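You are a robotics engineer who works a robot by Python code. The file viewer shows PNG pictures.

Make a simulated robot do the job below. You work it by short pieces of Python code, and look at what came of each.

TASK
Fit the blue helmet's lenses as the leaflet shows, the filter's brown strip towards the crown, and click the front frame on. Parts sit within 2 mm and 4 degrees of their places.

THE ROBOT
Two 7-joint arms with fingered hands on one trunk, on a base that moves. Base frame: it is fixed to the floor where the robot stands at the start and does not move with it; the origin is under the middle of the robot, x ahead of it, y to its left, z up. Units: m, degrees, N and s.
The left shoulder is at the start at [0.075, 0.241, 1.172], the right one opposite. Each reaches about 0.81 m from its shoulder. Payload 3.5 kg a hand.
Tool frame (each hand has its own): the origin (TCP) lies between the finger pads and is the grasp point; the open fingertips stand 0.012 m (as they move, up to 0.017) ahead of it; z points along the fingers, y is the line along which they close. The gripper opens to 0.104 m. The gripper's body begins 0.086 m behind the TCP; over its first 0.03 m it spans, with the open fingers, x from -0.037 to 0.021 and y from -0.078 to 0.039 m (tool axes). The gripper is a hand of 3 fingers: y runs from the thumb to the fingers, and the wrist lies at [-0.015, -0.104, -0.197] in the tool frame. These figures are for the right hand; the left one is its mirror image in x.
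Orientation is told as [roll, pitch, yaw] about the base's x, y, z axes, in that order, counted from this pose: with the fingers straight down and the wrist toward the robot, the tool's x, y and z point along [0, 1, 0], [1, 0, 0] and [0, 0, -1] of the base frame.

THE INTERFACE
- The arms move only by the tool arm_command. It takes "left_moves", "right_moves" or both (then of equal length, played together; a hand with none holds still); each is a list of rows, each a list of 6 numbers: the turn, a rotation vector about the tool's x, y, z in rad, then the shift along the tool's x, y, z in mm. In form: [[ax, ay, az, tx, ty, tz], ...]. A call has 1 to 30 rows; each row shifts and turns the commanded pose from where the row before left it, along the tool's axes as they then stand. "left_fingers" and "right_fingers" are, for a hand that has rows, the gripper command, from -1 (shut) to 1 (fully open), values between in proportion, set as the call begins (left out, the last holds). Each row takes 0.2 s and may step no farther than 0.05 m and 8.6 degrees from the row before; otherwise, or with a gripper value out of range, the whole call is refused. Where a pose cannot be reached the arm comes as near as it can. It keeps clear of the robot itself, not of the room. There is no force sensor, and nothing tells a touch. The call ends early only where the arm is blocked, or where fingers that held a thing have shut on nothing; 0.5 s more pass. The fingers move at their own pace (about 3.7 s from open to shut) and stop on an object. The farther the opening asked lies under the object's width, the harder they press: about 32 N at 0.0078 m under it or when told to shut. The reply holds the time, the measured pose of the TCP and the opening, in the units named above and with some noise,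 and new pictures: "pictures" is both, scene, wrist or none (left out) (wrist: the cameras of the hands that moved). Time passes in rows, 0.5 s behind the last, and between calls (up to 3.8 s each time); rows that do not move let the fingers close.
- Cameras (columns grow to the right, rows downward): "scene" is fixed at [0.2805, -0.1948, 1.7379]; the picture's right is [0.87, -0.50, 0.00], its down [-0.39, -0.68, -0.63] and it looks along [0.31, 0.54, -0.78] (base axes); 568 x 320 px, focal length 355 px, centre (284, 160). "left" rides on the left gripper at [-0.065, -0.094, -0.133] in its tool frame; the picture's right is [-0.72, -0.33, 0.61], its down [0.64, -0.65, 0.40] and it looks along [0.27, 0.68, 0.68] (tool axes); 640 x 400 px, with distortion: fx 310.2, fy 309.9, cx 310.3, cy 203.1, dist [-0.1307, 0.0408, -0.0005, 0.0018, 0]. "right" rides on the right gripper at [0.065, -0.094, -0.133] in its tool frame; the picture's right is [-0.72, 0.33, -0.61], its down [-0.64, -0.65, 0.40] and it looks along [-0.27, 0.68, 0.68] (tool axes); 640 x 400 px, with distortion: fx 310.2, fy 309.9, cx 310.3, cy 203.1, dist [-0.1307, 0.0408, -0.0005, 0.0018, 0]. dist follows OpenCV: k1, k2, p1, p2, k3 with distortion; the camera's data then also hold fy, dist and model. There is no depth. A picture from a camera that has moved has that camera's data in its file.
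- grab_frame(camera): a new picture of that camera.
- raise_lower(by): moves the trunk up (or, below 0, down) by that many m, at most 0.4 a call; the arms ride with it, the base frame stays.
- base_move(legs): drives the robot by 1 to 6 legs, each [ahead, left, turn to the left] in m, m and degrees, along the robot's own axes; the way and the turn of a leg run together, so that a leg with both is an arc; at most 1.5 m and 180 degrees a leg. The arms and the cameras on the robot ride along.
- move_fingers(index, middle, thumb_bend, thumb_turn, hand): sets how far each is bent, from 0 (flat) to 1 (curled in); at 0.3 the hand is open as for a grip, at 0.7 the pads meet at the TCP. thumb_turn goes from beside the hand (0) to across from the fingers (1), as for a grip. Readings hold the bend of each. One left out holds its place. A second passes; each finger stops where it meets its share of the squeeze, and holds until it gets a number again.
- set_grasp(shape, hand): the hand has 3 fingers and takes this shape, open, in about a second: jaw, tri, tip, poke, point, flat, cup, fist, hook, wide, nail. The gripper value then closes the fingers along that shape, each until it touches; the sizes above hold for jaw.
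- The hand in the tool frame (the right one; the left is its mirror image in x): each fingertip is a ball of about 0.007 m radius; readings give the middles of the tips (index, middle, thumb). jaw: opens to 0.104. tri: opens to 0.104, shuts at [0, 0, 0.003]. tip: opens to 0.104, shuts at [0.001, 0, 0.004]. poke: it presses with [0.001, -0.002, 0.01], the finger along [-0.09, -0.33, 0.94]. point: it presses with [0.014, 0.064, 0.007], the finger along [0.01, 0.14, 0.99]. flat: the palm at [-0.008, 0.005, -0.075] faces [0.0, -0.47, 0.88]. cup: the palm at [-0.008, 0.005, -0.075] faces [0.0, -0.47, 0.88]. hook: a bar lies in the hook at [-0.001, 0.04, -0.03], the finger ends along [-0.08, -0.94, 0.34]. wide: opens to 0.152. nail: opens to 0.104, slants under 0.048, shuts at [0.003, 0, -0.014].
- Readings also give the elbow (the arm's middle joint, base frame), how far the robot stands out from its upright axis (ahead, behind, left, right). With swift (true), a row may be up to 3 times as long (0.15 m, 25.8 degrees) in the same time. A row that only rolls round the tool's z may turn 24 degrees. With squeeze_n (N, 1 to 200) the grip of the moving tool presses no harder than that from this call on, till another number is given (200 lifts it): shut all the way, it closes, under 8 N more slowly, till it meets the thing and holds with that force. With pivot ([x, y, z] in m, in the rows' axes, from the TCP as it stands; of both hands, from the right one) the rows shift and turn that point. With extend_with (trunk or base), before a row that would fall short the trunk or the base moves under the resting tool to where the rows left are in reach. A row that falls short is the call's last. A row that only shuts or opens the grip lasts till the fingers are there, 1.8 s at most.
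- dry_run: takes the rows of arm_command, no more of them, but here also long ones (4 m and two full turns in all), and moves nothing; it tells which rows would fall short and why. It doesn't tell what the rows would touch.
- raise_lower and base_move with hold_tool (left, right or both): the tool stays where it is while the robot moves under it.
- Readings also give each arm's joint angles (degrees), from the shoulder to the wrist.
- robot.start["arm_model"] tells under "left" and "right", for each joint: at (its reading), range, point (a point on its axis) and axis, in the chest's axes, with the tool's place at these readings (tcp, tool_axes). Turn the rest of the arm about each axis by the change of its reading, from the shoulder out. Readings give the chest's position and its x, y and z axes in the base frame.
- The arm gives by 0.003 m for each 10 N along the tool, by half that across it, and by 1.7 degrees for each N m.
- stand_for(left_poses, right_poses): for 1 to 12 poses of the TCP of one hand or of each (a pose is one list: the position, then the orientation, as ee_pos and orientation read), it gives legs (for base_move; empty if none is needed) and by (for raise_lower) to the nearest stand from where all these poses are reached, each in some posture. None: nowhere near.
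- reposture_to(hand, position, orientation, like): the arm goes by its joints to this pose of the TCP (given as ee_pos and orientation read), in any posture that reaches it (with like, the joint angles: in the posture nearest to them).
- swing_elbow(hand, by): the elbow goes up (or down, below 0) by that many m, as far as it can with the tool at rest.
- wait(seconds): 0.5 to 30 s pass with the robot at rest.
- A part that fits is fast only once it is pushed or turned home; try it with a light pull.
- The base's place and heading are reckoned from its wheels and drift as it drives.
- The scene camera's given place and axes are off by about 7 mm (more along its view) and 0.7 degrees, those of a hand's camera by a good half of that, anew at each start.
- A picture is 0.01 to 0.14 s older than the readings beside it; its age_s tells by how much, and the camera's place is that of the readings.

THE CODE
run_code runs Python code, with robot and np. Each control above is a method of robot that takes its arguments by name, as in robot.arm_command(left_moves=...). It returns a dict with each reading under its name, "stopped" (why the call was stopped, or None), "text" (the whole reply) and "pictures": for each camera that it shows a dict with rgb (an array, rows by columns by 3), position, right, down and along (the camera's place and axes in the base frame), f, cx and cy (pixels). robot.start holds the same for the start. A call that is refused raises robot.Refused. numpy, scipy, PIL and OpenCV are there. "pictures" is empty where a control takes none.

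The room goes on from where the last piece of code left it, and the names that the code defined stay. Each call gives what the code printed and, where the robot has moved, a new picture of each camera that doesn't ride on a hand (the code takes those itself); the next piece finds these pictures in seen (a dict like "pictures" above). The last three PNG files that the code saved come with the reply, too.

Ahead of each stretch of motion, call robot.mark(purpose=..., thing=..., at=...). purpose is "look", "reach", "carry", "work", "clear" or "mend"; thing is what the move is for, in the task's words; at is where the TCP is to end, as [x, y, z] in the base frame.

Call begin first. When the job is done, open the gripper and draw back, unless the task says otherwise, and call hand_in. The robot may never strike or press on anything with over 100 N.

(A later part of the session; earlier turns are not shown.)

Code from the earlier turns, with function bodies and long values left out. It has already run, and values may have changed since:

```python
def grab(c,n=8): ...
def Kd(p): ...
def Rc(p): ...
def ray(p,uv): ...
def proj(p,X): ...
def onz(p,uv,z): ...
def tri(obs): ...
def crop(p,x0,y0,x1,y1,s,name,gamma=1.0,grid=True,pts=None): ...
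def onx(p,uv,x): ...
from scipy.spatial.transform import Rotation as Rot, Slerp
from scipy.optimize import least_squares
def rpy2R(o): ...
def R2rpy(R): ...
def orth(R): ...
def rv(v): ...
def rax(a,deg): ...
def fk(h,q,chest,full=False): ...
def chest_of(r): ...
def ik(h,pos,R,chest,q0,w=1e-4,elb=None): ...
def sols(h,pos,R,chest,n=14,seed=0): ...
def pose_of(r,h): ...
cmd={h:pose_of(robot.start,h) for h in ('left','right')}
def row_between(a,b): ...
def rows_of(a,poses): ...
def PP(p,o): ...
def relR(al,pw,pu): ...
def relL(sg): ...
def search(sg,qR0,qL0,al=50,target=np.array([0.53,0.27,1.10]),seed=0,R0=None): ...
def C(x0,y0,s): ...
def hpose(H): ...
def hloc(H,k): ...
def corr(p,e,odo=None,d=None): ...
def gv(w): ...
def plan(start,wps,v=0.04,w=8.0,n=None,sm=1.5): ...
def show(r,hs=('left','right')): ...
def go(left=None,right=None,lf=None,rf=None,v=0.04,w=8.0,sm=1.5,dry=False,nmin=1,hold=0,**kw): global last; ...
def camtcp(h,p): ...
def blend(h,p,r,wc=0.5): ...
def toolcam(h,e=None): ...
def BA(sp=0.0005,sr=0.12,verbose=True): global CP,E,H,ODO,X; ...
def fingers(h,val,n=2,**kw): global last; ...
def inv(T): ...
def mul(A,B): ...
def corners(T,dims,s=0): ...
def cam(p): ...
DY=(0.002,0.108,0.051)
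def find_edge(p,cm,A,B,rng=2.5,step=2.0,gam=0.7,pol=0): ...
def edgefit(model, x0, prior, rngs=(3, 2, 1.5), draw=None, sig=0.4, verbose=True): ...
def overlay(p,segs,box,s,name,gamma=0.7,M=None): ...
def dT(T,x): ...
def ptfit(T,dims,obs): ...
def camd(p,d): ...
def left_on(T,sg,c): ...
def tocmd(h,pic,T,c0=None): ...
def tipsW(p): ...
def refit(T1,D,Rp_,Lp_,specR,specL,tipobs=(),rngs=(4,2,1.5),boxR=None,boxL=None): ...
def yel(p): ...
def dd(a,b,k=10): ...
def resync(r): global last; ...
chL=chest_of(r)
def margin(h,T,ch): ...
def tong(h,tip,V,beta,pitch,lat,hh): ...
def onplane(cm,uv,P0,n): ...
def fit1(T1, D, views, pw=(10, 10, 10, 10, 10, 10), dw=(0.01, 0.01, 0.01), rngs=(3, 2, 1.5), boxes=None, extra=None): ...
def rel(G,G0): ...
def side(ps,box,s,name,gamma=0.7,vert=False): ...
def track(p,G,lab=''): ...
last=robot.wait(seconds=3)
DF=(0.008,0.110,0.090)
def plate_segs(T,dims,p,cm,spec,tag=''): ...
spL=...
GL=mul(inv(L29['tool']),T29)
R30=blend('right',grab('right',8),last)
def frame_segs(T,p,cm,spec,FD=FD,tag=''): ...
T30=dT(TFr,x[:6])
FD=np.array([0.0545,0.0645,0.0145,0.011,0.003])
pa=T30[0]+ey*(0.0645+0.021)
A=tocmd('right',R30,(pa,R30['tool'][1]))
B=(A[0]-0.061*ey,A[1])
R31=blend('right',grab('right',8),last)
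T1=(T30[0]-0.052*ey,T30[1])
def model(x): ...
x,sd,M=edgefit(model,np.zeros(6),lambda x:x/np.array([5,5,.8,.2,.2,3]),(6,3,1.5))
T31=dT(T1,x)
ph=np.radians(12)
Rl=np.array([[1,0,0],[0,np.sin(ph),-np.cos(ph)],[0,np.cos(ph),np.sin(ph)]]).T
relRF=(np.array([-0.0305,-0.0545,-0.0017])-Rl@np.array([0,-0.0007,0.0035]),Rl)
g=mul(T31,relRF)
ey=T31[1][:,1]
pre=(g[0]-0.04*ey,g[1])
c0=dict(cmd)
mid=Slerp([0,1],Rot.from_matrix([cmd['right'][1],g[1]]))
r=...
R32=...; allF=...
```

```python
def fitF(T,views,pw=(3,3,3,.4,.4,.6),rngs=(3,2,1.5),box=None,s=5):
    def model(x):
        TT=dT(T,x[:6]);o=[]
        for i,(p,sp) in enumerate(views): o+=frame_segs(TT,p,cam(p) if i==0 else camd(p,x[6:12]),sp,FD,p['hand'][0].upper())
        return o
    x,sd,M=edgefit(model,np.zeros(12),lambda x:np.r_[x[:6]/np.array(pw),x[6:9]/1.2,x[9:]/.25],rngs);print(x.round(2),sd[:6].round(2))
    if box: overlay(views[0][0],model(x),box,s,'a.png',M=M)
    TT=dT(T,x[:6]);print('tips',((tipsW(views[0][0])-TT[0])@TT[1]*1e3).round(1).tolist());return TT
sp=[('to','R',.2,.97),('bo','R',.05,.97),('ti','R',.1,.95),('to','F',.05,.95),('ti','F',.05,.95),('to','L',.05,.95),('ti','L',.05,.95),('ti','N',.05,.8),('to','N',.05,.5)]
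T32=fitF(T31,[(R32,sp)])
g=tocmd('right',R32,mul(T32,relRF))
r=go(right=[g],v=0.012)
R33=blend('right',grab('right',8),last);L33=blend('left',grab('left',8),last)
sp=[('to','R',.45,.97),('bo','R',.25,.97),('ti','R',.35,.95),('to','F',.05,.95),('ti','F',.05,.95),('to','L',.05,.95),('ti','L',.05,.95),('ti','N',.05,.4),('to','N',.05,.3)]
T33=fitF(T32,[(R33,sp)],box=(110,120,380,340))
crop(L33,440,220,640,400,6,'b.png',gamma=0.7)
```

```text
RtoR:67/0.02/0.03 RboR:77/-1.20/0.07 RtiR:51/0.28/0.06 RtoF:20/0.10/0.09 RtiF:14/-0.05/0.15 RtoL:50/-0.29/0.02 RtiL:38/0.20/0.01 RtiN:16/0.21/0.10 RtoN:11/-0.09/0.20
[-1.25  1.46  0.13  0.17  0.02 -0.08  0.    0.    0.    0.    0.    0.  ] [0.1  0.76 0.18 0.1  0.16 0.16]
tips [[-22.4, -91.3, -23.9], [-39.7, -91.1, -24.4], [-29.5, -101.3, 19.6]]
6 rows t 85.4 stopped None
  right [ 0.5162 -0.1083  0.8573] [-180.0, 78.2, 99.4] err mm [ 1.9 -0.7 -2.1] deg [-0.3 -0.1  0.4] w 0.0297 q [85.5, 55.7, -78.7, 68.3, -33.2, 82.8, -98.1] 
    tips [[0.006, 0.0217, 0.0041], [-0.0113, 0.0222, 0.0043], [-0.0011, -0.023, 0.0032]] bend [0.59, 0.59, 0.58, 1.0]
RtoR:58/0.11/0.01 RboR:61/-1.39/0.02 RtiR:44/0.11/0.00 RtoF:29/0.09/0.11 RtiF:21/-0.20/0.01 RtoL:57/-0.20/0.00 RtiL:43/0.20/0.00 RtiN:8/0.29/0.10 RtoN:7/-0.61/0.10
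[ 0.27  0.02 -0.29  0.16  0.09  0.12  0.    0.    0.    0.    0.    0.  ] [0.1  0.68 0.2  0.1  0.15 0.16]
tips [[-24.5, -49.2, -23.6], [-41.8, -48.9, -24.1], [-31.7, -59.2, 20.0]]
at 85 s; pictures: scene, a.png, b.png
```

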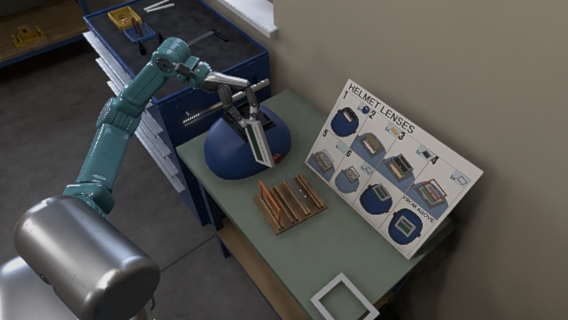

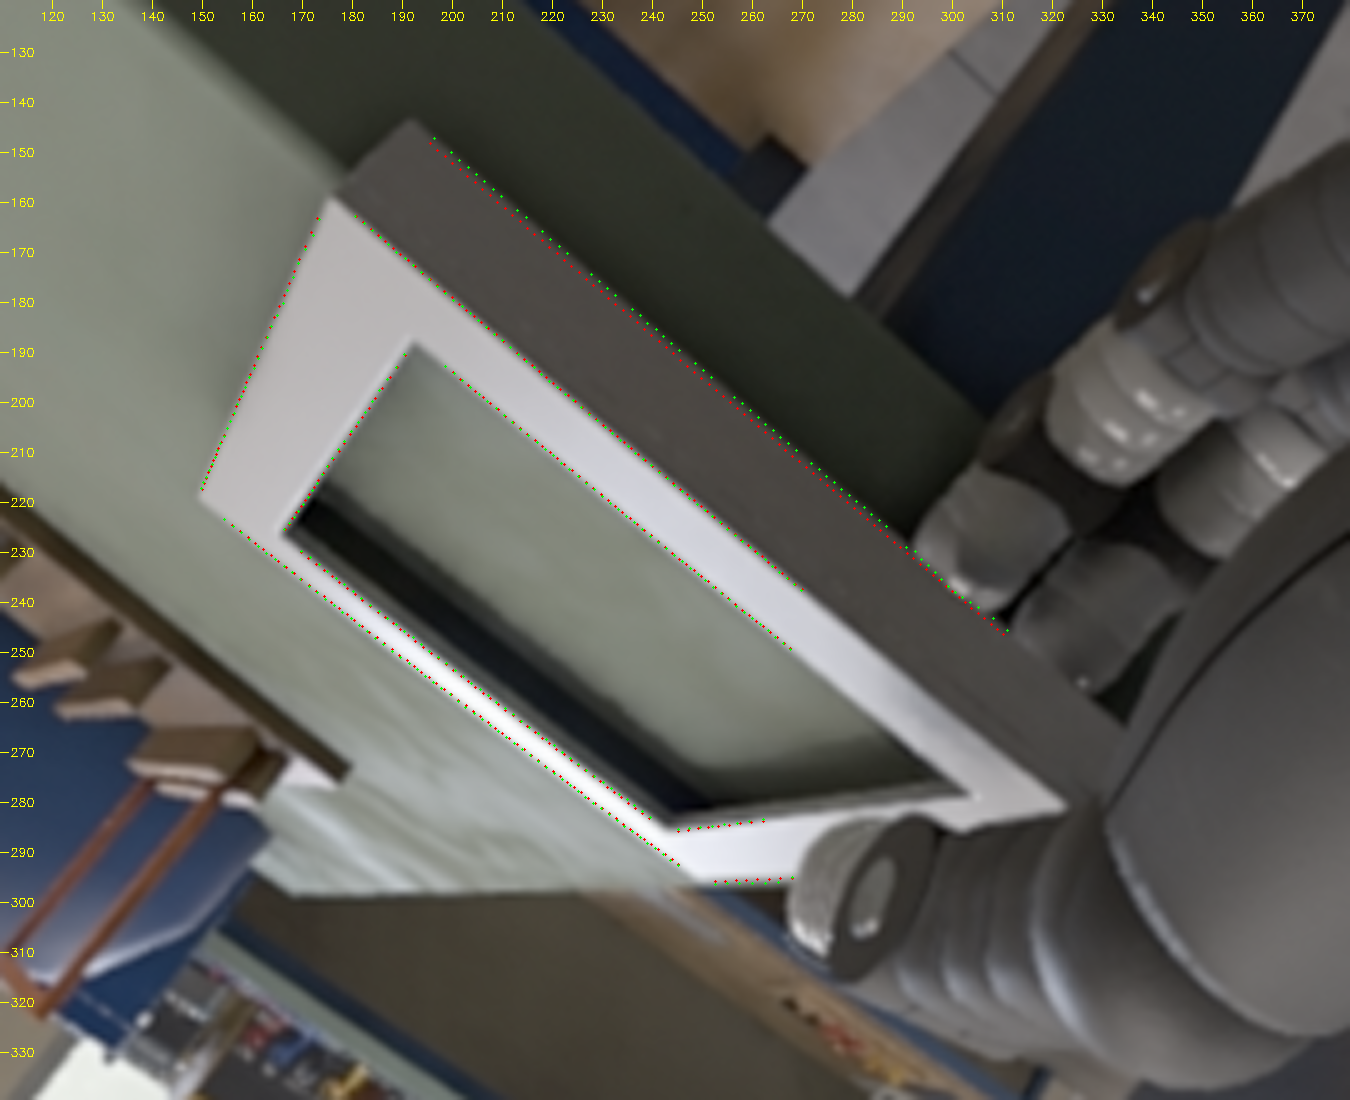

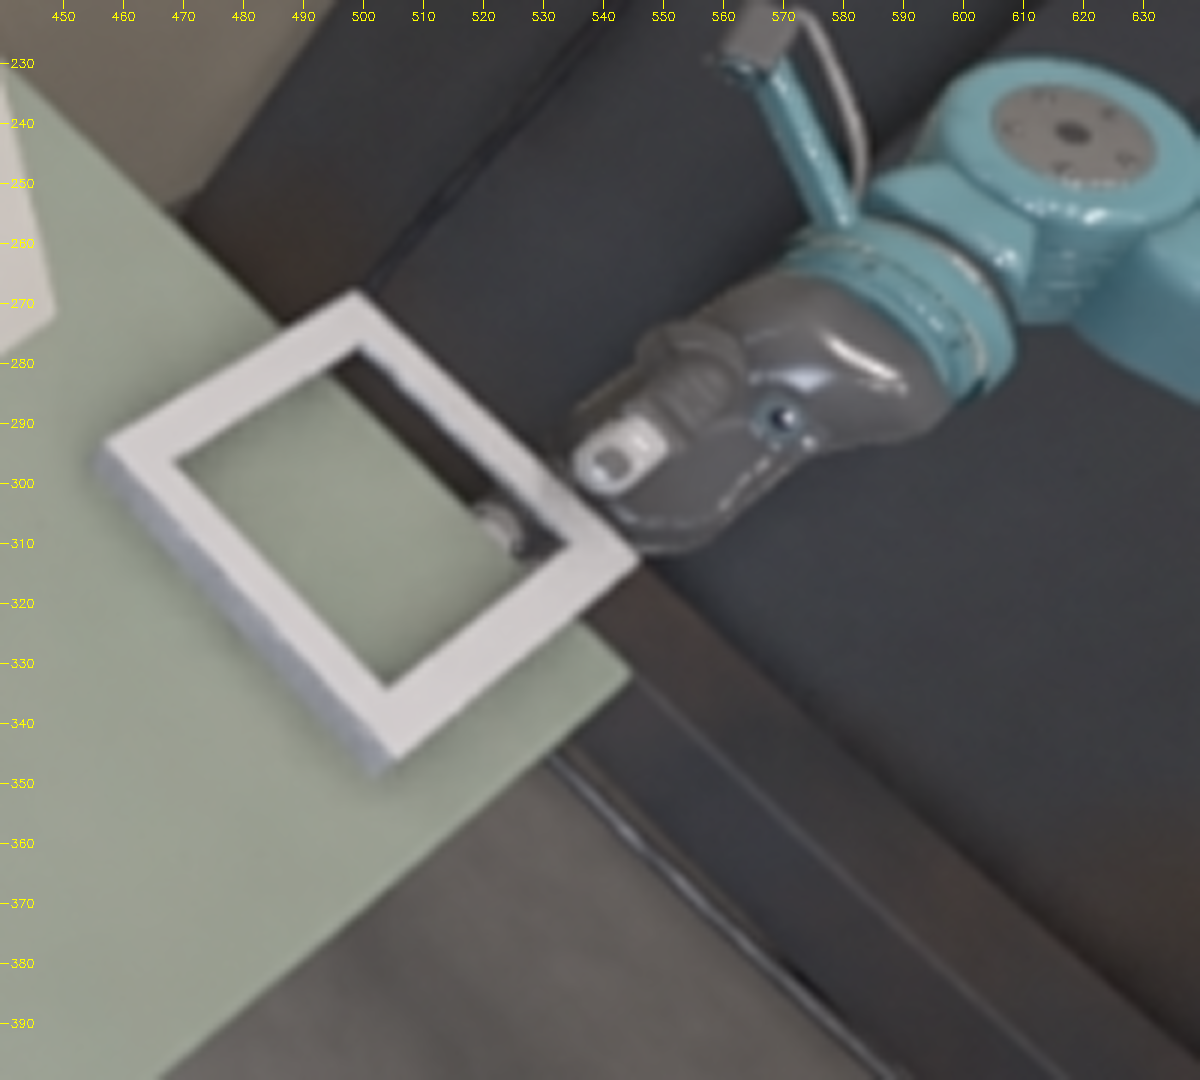

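```python
FD[3]=0.0118
r=fingers('right',-1,n=5,squeeze_n=200)
R34=blend('right',grab('right',8),last);L34=blend('left',grab('left',8),last)
overlay(R34,frame_segs(T33,R34,cam(R34),allF,FD),(110,120,380,340),5,'a.png');overlay(L34,frame_segs(T33,L34,cam(L34),allF,FD),(440,220,640,400),6,'b.png')
```

```text
t 87.9 stopped None
  right [ 0.5156 -0.1092  0.8593] [-179.7, 77.8, 99.3] err mm [ 1.3 -1.6 -0.1] deg [ 0.1 -0.   0. ] w 0.0011 q [85.3, 55.9, -78.5, 68.6, -32.8, 82.5, -98.0] 
    tips [[0.0071, 0.0041, 0.0038], [-0.0078, 0.0044, 0.0033], [0.0012, -0.0081, 0.0023]] bend [0.71, 0.71, 0.68, 1.0]
at 88 s; pictures: scene, a.png, b.png
```

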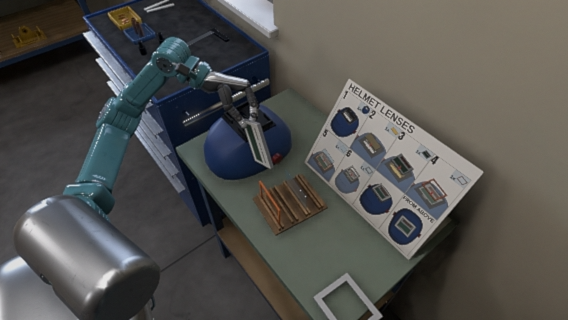

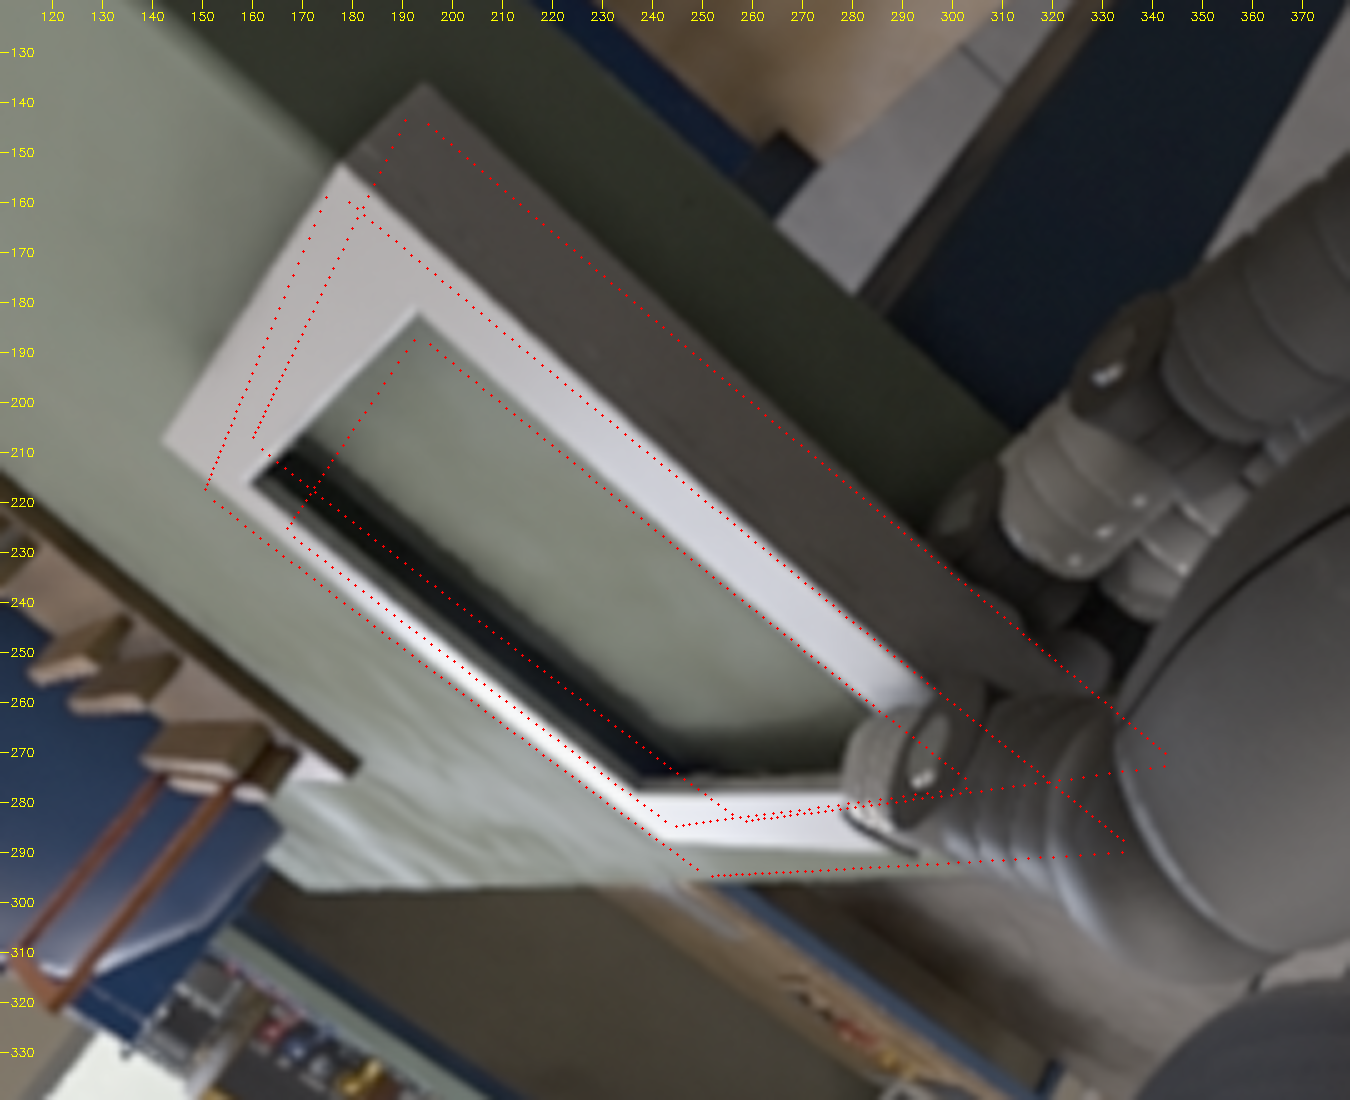

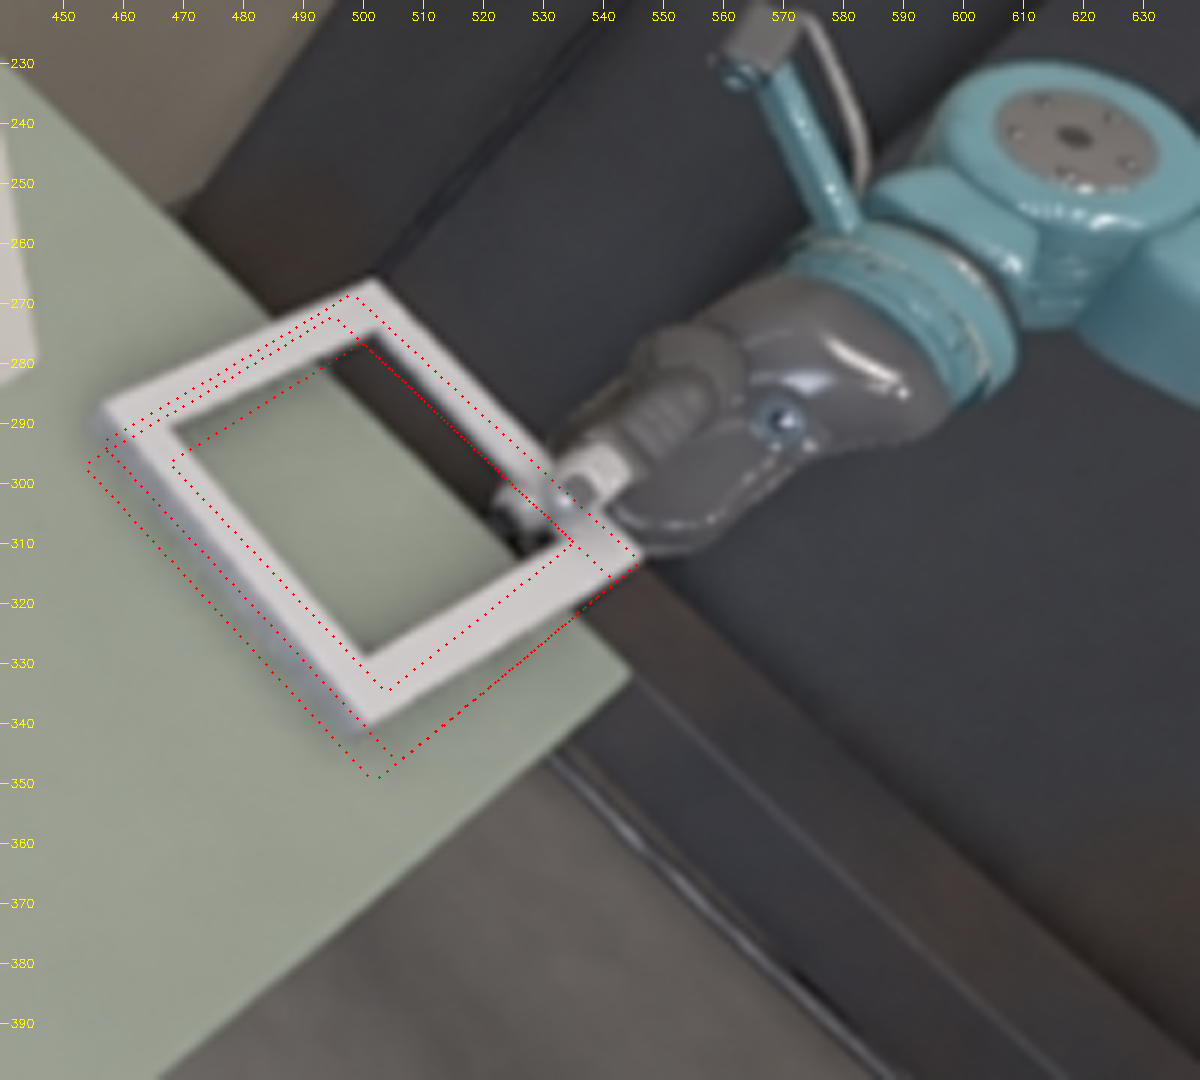

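```python
def fcorn(T,z=0): return np.array([T[0]+T[1]@np.array([a*FD[0],b*FD[1],z]) for a,b in ((1,1),(1,-1),(-1,-1),(-1,1))])  # FL FR NR NL
def ptfitF(T,obs):
    def f(x): return np.concatenate([proj(cam(p),fcorn(dT(T,x),z)[i])[0]-u for p,i,z,u in obs]+[np.array(x)/20])
    s=least_squares(f,np.zeros(6));print('pt',s.x.round(1),s.fun[:-6].round(1));return dT(T,s.x)
c=C(110,120,5);c2=C(440,220,6)
T1=ptfitF(T33,[(R34,1,0,c(340,163)),(R34,0,0,c(160,440)),(R34,1,-FD[3],c(425,81)),(L34,0,0,c2(100,405)),(L34,1,0,c2(373,279)),(L34,2,0,c2(645,551)),(L34,3,0,c2(370,722))])
sp=[('to','R',.35,.97),('bo','R',.25,.97),('ti','R',.25,.95),('to','F',.05,.95),('ti','F',.05,.95),('to','L',.05,.95),('ti','L',.05,.95),('ti','N',.05,.6),('to','N',.05,.5)]
T34=fitF(T1,[(R34,sp)],pw=(3,3,3,3,3,3));G34=mul(inv(R34['tool']),T34)
r=go(right=[(cmd['right'][0]+[0,0,0.03],cmd['right'][1])],v=0.01)
R35=blend('right',grab('right',8),last)
T35=fitF(mul(R35['tool'],G34),[(R35,sp)],pw=(5,5,5,5,5,5),rngs=(7,3,1.5),box=(110,120,380,340));GR=mul(inv(R35['tool']),T35);print(rel(GR,G34));print(GR, fcorn(GR),fcorn(GR,-FD[3]))
print(corners(GL,DF,1),corners(GL,DF,-1))
```

```text
pt [ 5.  -5.5  1.6 -0.8  0.7 -4.7] [-0.3 -0.2 -0.2 -0.2  0.   0.1 -0.2 -0.1 -0.   0.4  0.6  0.7  0.4  0.5]
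RtoR:70/0.00/0.00 RboR:70/-0.10/0.00 RtiR:52/0.10/0.00 RtoF:29/0.10/0.09 RtiF:21/-0.10/0.20 RtoL:58/-0.30/0.10 RtiL:44/0.20/0.00 RtiN:15/-0.10/0.10 RtoN:16/0.10/0.10
[-0.23  0.85 -1.06  0.12 -0.71  0.17  0.    0.    0.    0.    0.    0.  ] [0.08 0.55 0.17 0.09 0.14 0.14]
tips [[-24.7, -50.5, -6.7], [-39.5, -52.0, -7.1], [-30.3, -55.0, 4.9]]
5 rows t 89.3 stopped None
  right [ 0.5148 -0.1094  0.8894] [-179.5, 78.0, 99.3] err mm [ 0.5 -1.8  0. ] deg [-0.1  0.  -0.2] w 0.0001 q [88.0, 57.7, -77.3, 71.7, -33.0, 83.1, -93.7] 
    tips [[0.0071, 0.0041, 0.0038], [-0.01, 0.004, 0.0029], [0.0012, -0.0081, 0.0023]] bend [0.71, 0.71, 0.68, 1.0]
RtoR:67/0.37/0.12 RboR:69/-0.55/0.16 RtiR:50/0.00/0.10 RtoF:26/0.35/0.19 RtiF:20/-0.10/0.07 RtoL:6/-0.61/0.20 RtiL:43/-0.12/0.09 RtiN:13/0.38/0.54 RtoN:14/0.51/0.59
[-0.02  5.38 -4.39 -1.14  1.38 -0.31  0.    0.    0.    0.    0.    0.  ] [0.1  0.75 0.24 0.12 0.19 0.19]
tips [[-24.3, -55.9, -4.0], [-41.3, -58.2, -4.6], [-30.2, -60.8, 7.3]]
[-0.02  5.38 -4.39 -1.14  1.38 -0.31]
(array([0.0359, 0.0137, 0.0569]), array([[ 0.9965,  0.079 ,  0.0273],
       [ 0.0078,  0.2379, -0.9713],
       [-0.0833,  0.9681,  0.2365]])) [[ 0.0953  0.0295  0.1148]
 [ 0.0851 -0.0012 -0.0101]
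 [-0.0236 -0.0021 -0.001 ]
 [-0.0134  0.0286  0.1238]] [[ 0.0949  0.0409  0.112 ]
 [ 0.0847  0.0102 -0.0129]
 [-0.0239  0.0094 -0.0038]
 [-0.0137  0.0401  0.1211]]
[[-0.0691  0.0085  0.0092]
 [-0.0454  0.0062  0.1166]
 [ 0.0423  0.0007  0.0971]
 [ 0.0185  0.0029 -0.0103]] [[-0.0697  0.0005  0.0092]
 [-0.0459 -0.0017  0.1165]
 [ 0.0418 -0.0073  0.097 ]
 [ 0.018  -0.0051 -0.0103]]
at 89 s; pictures: scene, a.png
```

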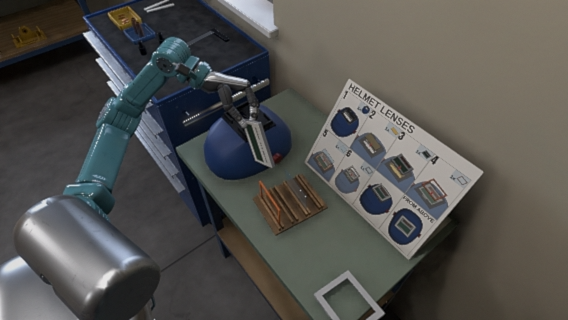

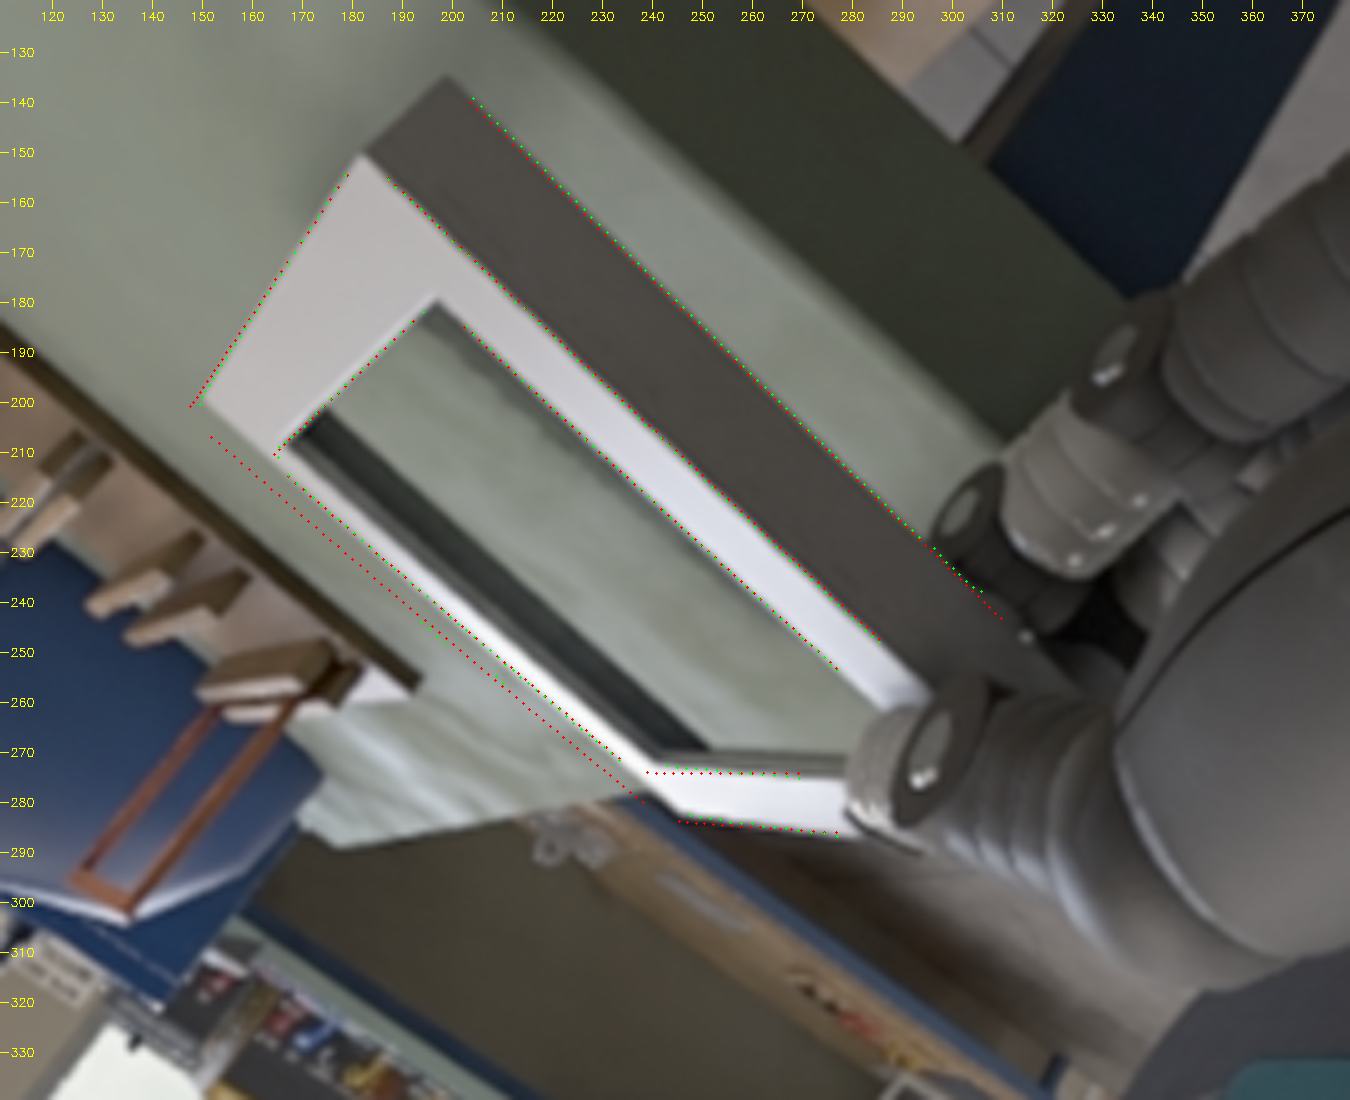

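```python
import inspect, time
R36=blend('right',grab('right',10),last);L36=blend('left',grab('left',10),last);S36=grab('scene',10)
crop(R36,0,0,640,400,2,'a.png',0.7);crop(L36,0,0,640,400,2,'b.png',0.7);crop(S36,0,0,568,320,2,'c.png',0.8)
print(sp,allF,spL,FD,DF,DY)
```

```text
[('to', 'R', 0.35, 0.97), ('bo', 'R', 0.25, 0.97), ('ti', 'R', 0.25, 0.95), ('to', 'F', 0.05, 0.95), ('ti', 'F', 0.05, 0.95), ('to', 'L', 0.05, 0.95), ('ti', 'L', 0.05, 0.95), ('ti', 'N', 0.05, 0.6), ('to', 'N', 0.05, 0.5)] [('to', 'L', 0.02, 0.98), ('to', 'N', 0.02, 0.98), ('to', 'R', 0.02, 0.98), ('to', 'F', 0.02, 0.98), ('ti', 'L', 0.02, 0.98), ('ti', 'N', 0.02, 0.98), ('ti', 'R', 0.02, 0.98), ('ti', 'F', 0.02, 0.98), ('bo', 'L', 0.02, 0.98), ('bo', 'N', 0.02, 0.98), ('bo', 'R', 0.02, 0.98), ('bo', 'F', 0.02, 0.98)] [('left', 0.35, 0.95), ('left', 0.35, 0.95, -1), ('bot', 0.05, 0.5), ('top', 0.05, 0.9), ('wtop', 0.05, 0.95), ('wleft', 0.5, 0.95), ('wright', 0.05, 0.95), ('wbot', 0.05, 0.45)] [0.0545 0.0645 0.0145 0.0118 0.003 ] (0.008, 0.11, 0.09) (0.002, 0.108, 0.051)
at 89 s; pictures: a.png, b.png, c.png
```

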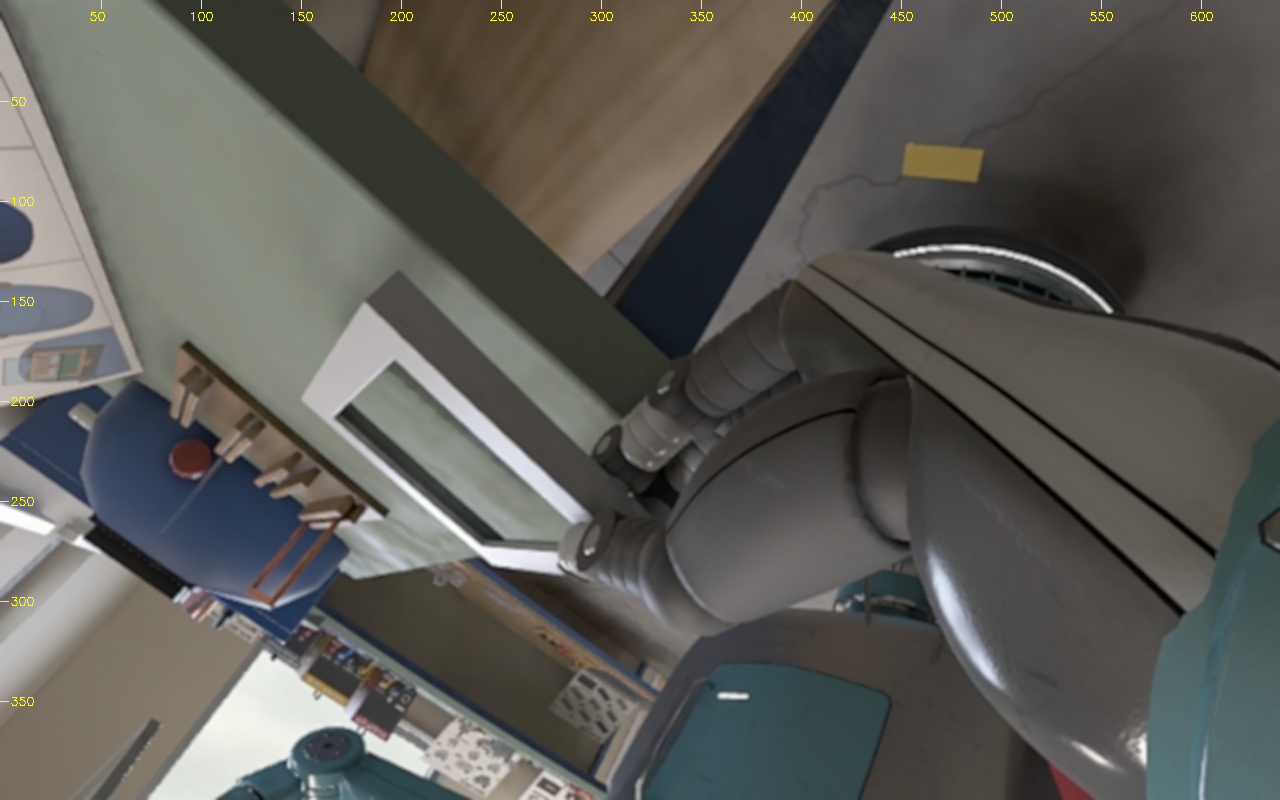

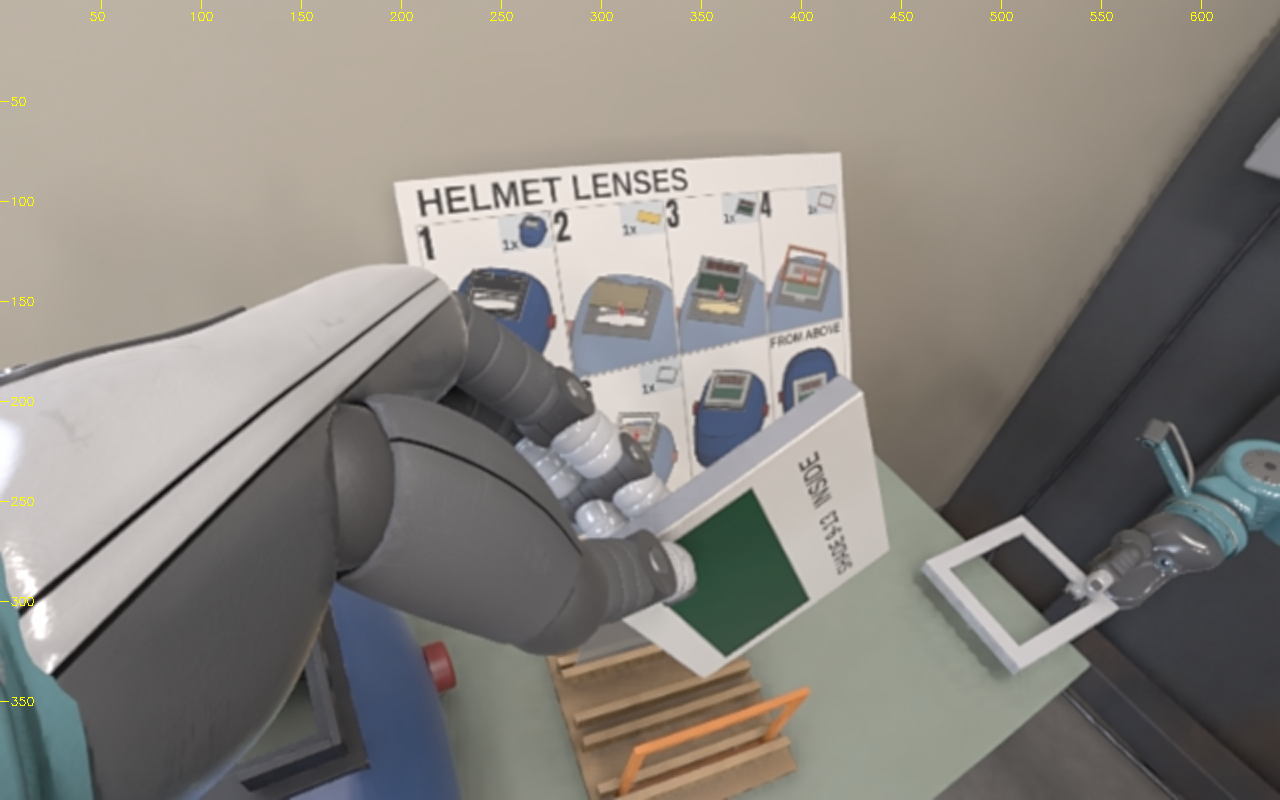

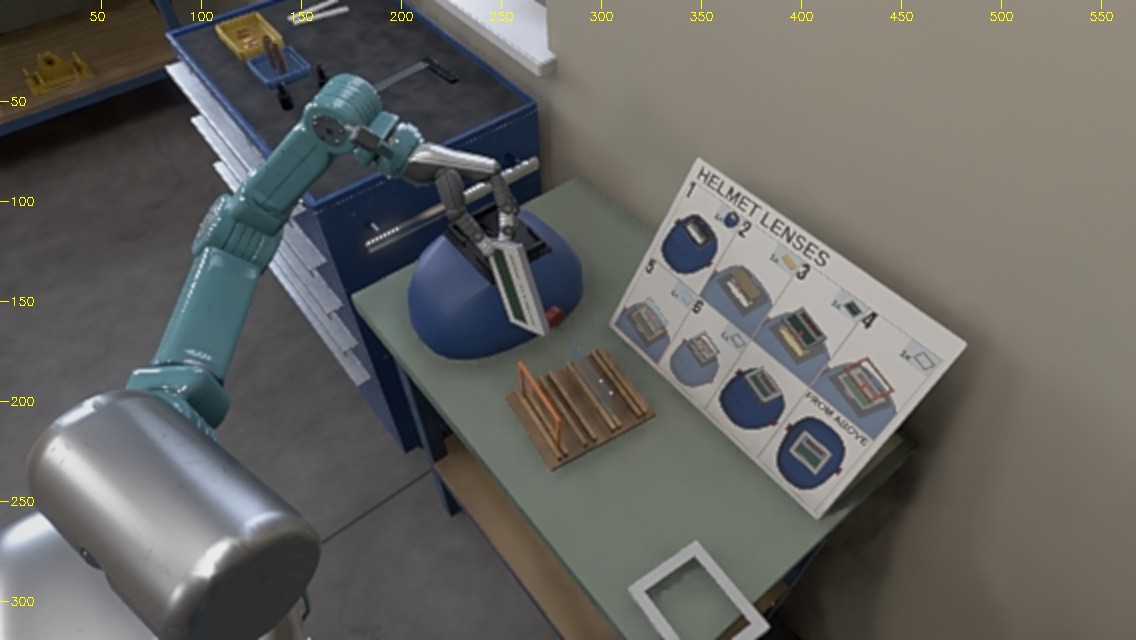

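```python
T=mul(R36['tool'],G34)
c=C(110,120,5);c2=C(0,0,2)
obs=[(R36,1,0,c(362,152)),(R36,0,0,c(200,398)),(R36,1,-FD[3],c(448,73)),(R36,3,0,c(675,815))]
T=ptfitF(T,obs)
print(proj(cam(L36),fcorn(T))*2)
spFL=[('to','L',.05,.95),('to','F',.05,.95),('to','R',.05,.95),('ti','L',.05,.95),('ti','F',.05,.95),('ti','R',.05,.9),('to','N',.05,.55),('ti','N',.05,.6)]
T36=fitF(T,[(R36,sp)],pw=(3,3,3,1,1,1),rngs=(2,1.5,1),box=(130,120,340,300),s=5)
overlay(L36,frame_segs(T36,L36,cam(L36),allF),(440,230,600,350),7,'b.png')
GR=mul(inv(R36['tool']),T36);print(rel(GR,G34));print(fcorn(GR),fcorn(GR,-FD[3]))
```

```text
pt [ 0.   2.4 -4.4 -2.9  2.2 -0.4] [-0.1 -0.2 -0.1  0.   0.1  0.2  0.1 -0. ]
[[ 920.4912  562.0701]
 [1016.8686  517.2709]
 [1115.5581  608.7055]
 [1017.0315  669.5196]]
RtoR:69/-0.10/0.10 RboR:68/0.10/0.10 RtiR:51/0.10/0.10 RtoF:25/0.09/0.10 RtiF:18/-0.20/0.10 RtoL:57/-0.10/0.10 RtiL:44/0.30/0.10 RtiN:14/0.10/0.10 RtoN:15/-0.20/0.10
[-0.13 -1.63 -0.01 -0.29 -0.36  0.15  0.    0.    0.    0.    0.    0.  ] [0.08 0.59 0.16 0.09 0.14 0.14]
tips [[-24.2, -51.1, -6.0], [-41.2, -53.3, -6.8], [-30.2, -56.3, 5.1]]
[-0.12  0.74 -4.29 -3.22  1.82 -0.24]
[[ 0.0947  0.031   0.1096]
 [ 0.0848 -0.0042 -0.0141]
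 [-0.0238 -0.0058 -0.0049]
 [-0.0139  0.0294  0.1188]] [[ 0.0942  0.0424  0.1065]
 [ 0.0843  0.0072 -0.0172]
 [-0.0243  0.0055 -0.0081]
 [-0.0144  0.0407  0.1156]]
at 89 s; pictures: a.png, b.png
```

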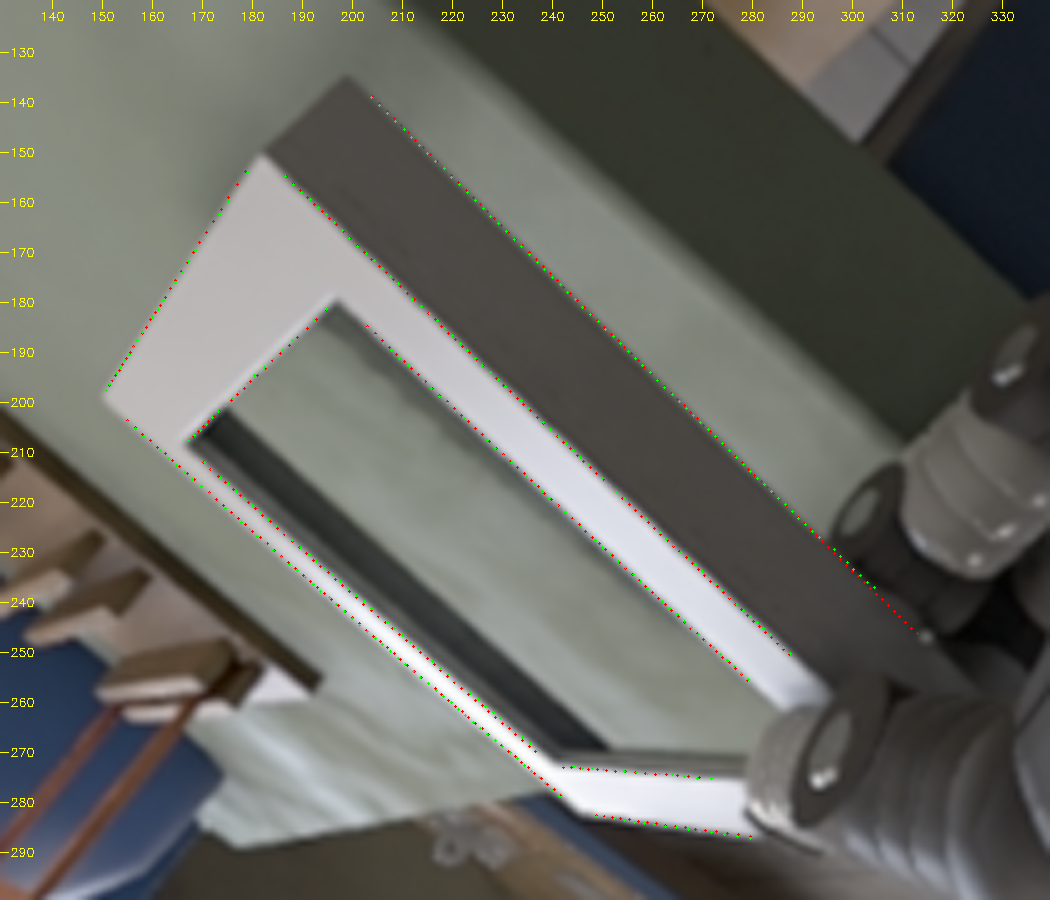

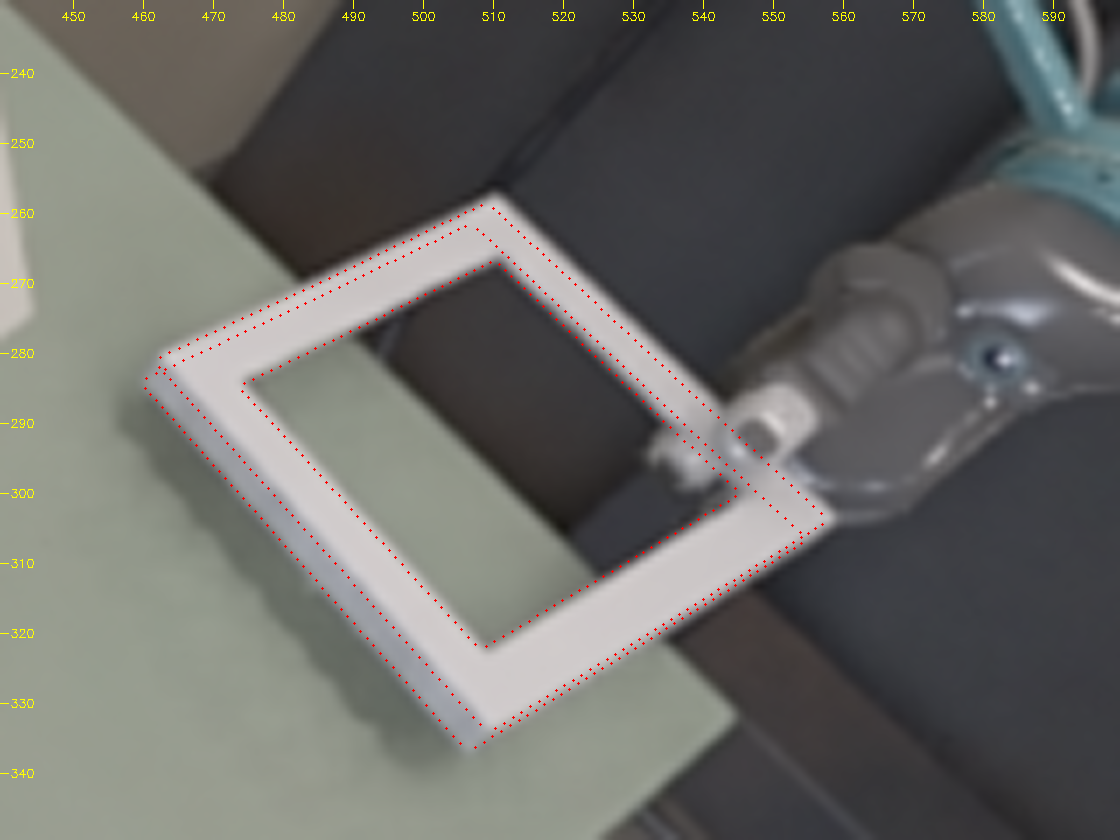

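```python
TL=fit1(mul(L36['tool'],GL),DF,[(L36,spL)],pw=(1,1,1,.5,.5,.5));print(rel(mul(inv(L36['tool']),TL),GL))
print(corners(GL,DF));print(chL)
def Rx(a): return Rot.from_euler('x',a,degrees=True).as_matrix()
def Ry(a): return Rot.from_euler('y',a,degrees=True).as_matrix()
def Rz(a): return Rot.from_euler('z',a,degrees=True).as_matrix()
# tip frames: origin mid of tip edge, x ahead, y left, z up
KR=(np.array([FD[0],FD[1],-FD[3]/2]),np.array([[0,0,-1],[1,0,0],[0,-1,0]],float).T)
KL=(np.array([0,-DF[1]/2,DF[2]/2]),np.array([[1,0,0],[0,0,-1],[0,1,0]],float).T)
def tipG(h): return mul(GR,KR) if h=='right' else mul(GL,KL)
def tng(h,tip,V=2,pitch=0,yaw=0):
    s=1 if h=='right' else -1
    R=Rz(yaw)@Ry(pitch)@Rx(-s*V)
    return mul((np.array(tip,float),R),inv(tipG(h)))
for h,s in (('left',1),('right',-1)):
    T=tng(h,(0.27,s*0.054,0));print(h,T[0],R2rpy(T[1]))
for xp in (0.26,0.28,0.30):
  for yc in (0,0.03,0.06,0.09):
    print(xp,yc,[ [round(1e3*margin(h,tng(h,(xp,yc+s*0.054,0),2,p),chL),1) for p in (0,5,10,15)] for h,s in (('left',1),('right',-1))])
```

```text
Lleft:45/0.16/0.09 Lleft:52/0.04/0.08 Lbot:15/0.13/0.23 Ltop:11/-0.12/0.52 Lwtop:17/0.19/0.76 Lwleft:16/-0.28/0.05 Lwright:23/-0.09/0.10 Lwbot:11/-0.03/0.31
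[-0.23 -0.11 -1.89  0.89  1.03  0.46  0.    0.   -0.    0.    0.    0.    0.    0.    0.  ] [0.28 0.53 0.1  0.26 0.26 0.14 0.01 0.01 0.01]
[-0.23 -0.11 -1.89  0.89  1.03  0.46]
[[-0.0694  0.0045  0.0092]
 [-0.0457  0.0022  0.1166]
 [ 0.042  -0.0033  0.0971]
 [ 0.0183 -0.0011 -0.0103]]
(array([-0.1628,  0.1185,  0.9055]), array([[ 0.8806, -0.0025,  0.4738],
       [ 0.0022,  1.    ,  0.0012],
       [-0.4738, -0.    ,  0.8806]]))
left [0.27   0.1202 0.1063] [-10.4699  -1.0392  -3.5972]
right [ 0.2675 -0.1353  0.1238] [-6.6626 15.8655  0.3383]
0.26 0 [[np.float64(-113.5), np.float64(-118.5), np.float64(-126.7), np.float64(-138.0)], [np.float64(-75.6), np.float64(-89.9), np.float64(-107.4), np.float64(-127.7)]]
0.26 0.03 [[np.float64(-106.3), np.float64(-111.3), np.float64(-119.6), np.float64(-131.0)], [np.float64(-76.1), np.float64(-90.3), np.float64(-107.8), np.float64(-128.1)]]
0.26 0.06 [[np.float64(-100.3), np.float64(-105.4), np.float64(-113.8), np.float64(-125.2)], [np.float64(-77.9), np.float64(-92.1), np.float64(-109.5), np.float64(-129.8)]]
0.26 0.09 [[np.float64(-95.6), np.float64(-100.7), np.float64(-109.2), np.float64(-120.7)], [np.float64(-81.0), np.float64(-95.2), np.float64(-112.5), np.float64(-132.7)]]
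0.28 0 [[np.float64(-122.4), np.float64(-128.1), np.float64(-136.9), np.float64(-148.8)], [np.float64(-86.7), np.float64(-101.6), np.float64(-119.7), np.float64(-140.5)]]
0.28 0.03 [[np.float64(-115.3), np.float64(-121.0), np.float64(-129.9), np.float64(-141.9)], [np.float64(-87.1), np.float64(-102.0), np.float64(-120.1), np.float64(-140.9)]]
0.28 0.06 [[np.float64(-109.4), np.float64(-115.1), np.float64(-124.1), np.float64(-136.2)], [np.float64(-88.8), np.float64(-103.7), np.float64(-121.7), np.float64(-142.5)]]
0.28 0.09 [[np.float64(-104.7), np.float64(-110.5), np.float64(-119.6), np.float64(-131.7)], [np.float64(-91.9), np.float64(-106.8), np.float64(-124.7), np.float64(-145.4)]]
0.3 0 [[np.float64(-131.7), np.float64(-138.1), np.float64(-147.5), np.float64(-159.9)], [np.float64(-98.1), np.float64(-113.6), np.float64(-132.2), np.float64(-153.5)]]
0.3 0.03 [[np.float64(-124.7), np.float64(-131.1), np.float64(-140.6), np.float64(-153.2)], [np.float64(-98.5), np.float64(-114.0), np.float64(-132.6), np.float64(-153.9)]]
0.3 0.06 [[np.float64(-118.9), np.float64(-125.3), np.float64(-134.9), np.float64(-147.6)], [np.float64(-100.2), np.float64(-115.7), np.float64(-134.3), np.float64(-155.5)]]
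0.3 0.09 [[np.float64(-114.3), np.float64(-120.8), np.float64(-130.5), np.float64(-143.2)], [np.float64(-103.3), np.float64(-118.7), np.float64(-137.2), np.float64(-158.3)]]
at 89 s; pictures: none, as the robot has not moved
```

```python
TL=fit1(mul(L36['tool'],GL),DF,[(L36,spL)],pw=(3,3,3,2,2,2),rngs=(4,3,2,1.5),boxes=[(280,170,470,350)]);print(rel(mul(inv(L36['tool']),TL),GL))
overlay(L36,plate_segs(mul(L36['tool'],GL),DF,L36,cam(L36),spL),(280,170,470,350),4,'b.png')
chB=(np.array([0.187-0.02*0.8806,0,0.9055]),Ry(28.28))
for xp in (0.26,0.28,0.30):
  for yc in (0,0.03,0.06,0.09):
    print(xp,yc,[ [round(float(1e3*margin(h,tng(h,(xp,yc+s*0.054,0),2,p),chB)),1) for p in (-5,0,5,10,15)] for h,s in (('left',1),('right',-1))])
```

```text
Lleft:46/0.31/0.19 Lleft:51/0.10/0.19 Lbot:13/0.00/0.10 Ltop:34/-0.19/0.09 Lwtop:28/0.20/0.01 Lwleft:16/-0.20/0.10 Lwright:22/-0.00/0.10 Lwbot:10/0.05/0.05
[ 1.74 -1.28 -1.82  2.79  2.86  1.82 -0.    0.   -0.    0.    0.    0.    0.    0.    0.  ] [0.22 0.46 0.08 0.17 0.23 0.15 0.01 0.01 0.01]
[ 1.74 -1.28 -1.82  2.79  2.86  1.82]
0.26 0 [[-33.9, -22.0, -13.3, -8.1, -6.4], [12.1, 17.0, 17.8, 14.4, 6.9]]
0.26 0.03 [[-31.6, -19.6, -10.9, -5.6, -4.0], [5.4, 10.3, 11.0, 7.7, 0.3]]
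0.26 0.06 [[-30.7, -18.7, -10.0, -4.7, -3.1], [-2.8, 2.0, 2.8, -0.5, -7.8]]
0.26 0.09 [[-31.3, -19.3, -10.6, -5.3, -3.7], [-12.3, -7.6, -6.8, -10.1, -17.3]]
0.28 0 [[-32.4, -21.3, -13.5, -9.2, -8.4], [11.9, 15.8, 15.5, 11.1, 2.6]]
0.28 0.03 [[-30.1, -18.9, -11.0, -6.7, -6.0], [5.2, 9.1, 8.8, 4.4, -4.0]]
0.28 0.06 [[-29.2, -18.0, -10.1, -5.8, -5.1], [-2.9, 0.9, 0.6, -3.7, -12.0]]
0.28 0.09 [[-29.8, -18.6, -10.7, -6.4, -5.7], [-12.5, -8.7, -9.0, -13.3, -21.4]]
0.3 0 [[-31.5, -21.3, -14.3, -10.9, -11.1], [11.0, 13.9, 12.5, 7.1, -2.4]]
0.3 0.03 [[-29.2, -18.9, -11.9, -8.5, -8.7], [4.4, 7.2, 5.8, 0.4, -8.9]]
0.3 0.06 [[-28.3, -18.0, -11.0, -7.5, -7.7], [-3.8, -1.0, -2.3, -7.6, -16.8]]
0.3 0.09 [[-28.9, -18.6, -11.6, -8.1, -8.3], [-13.3, -10.6, -11.9, -17.1, -26.2]]
at 89 s; pictures: a.png, b.png
```

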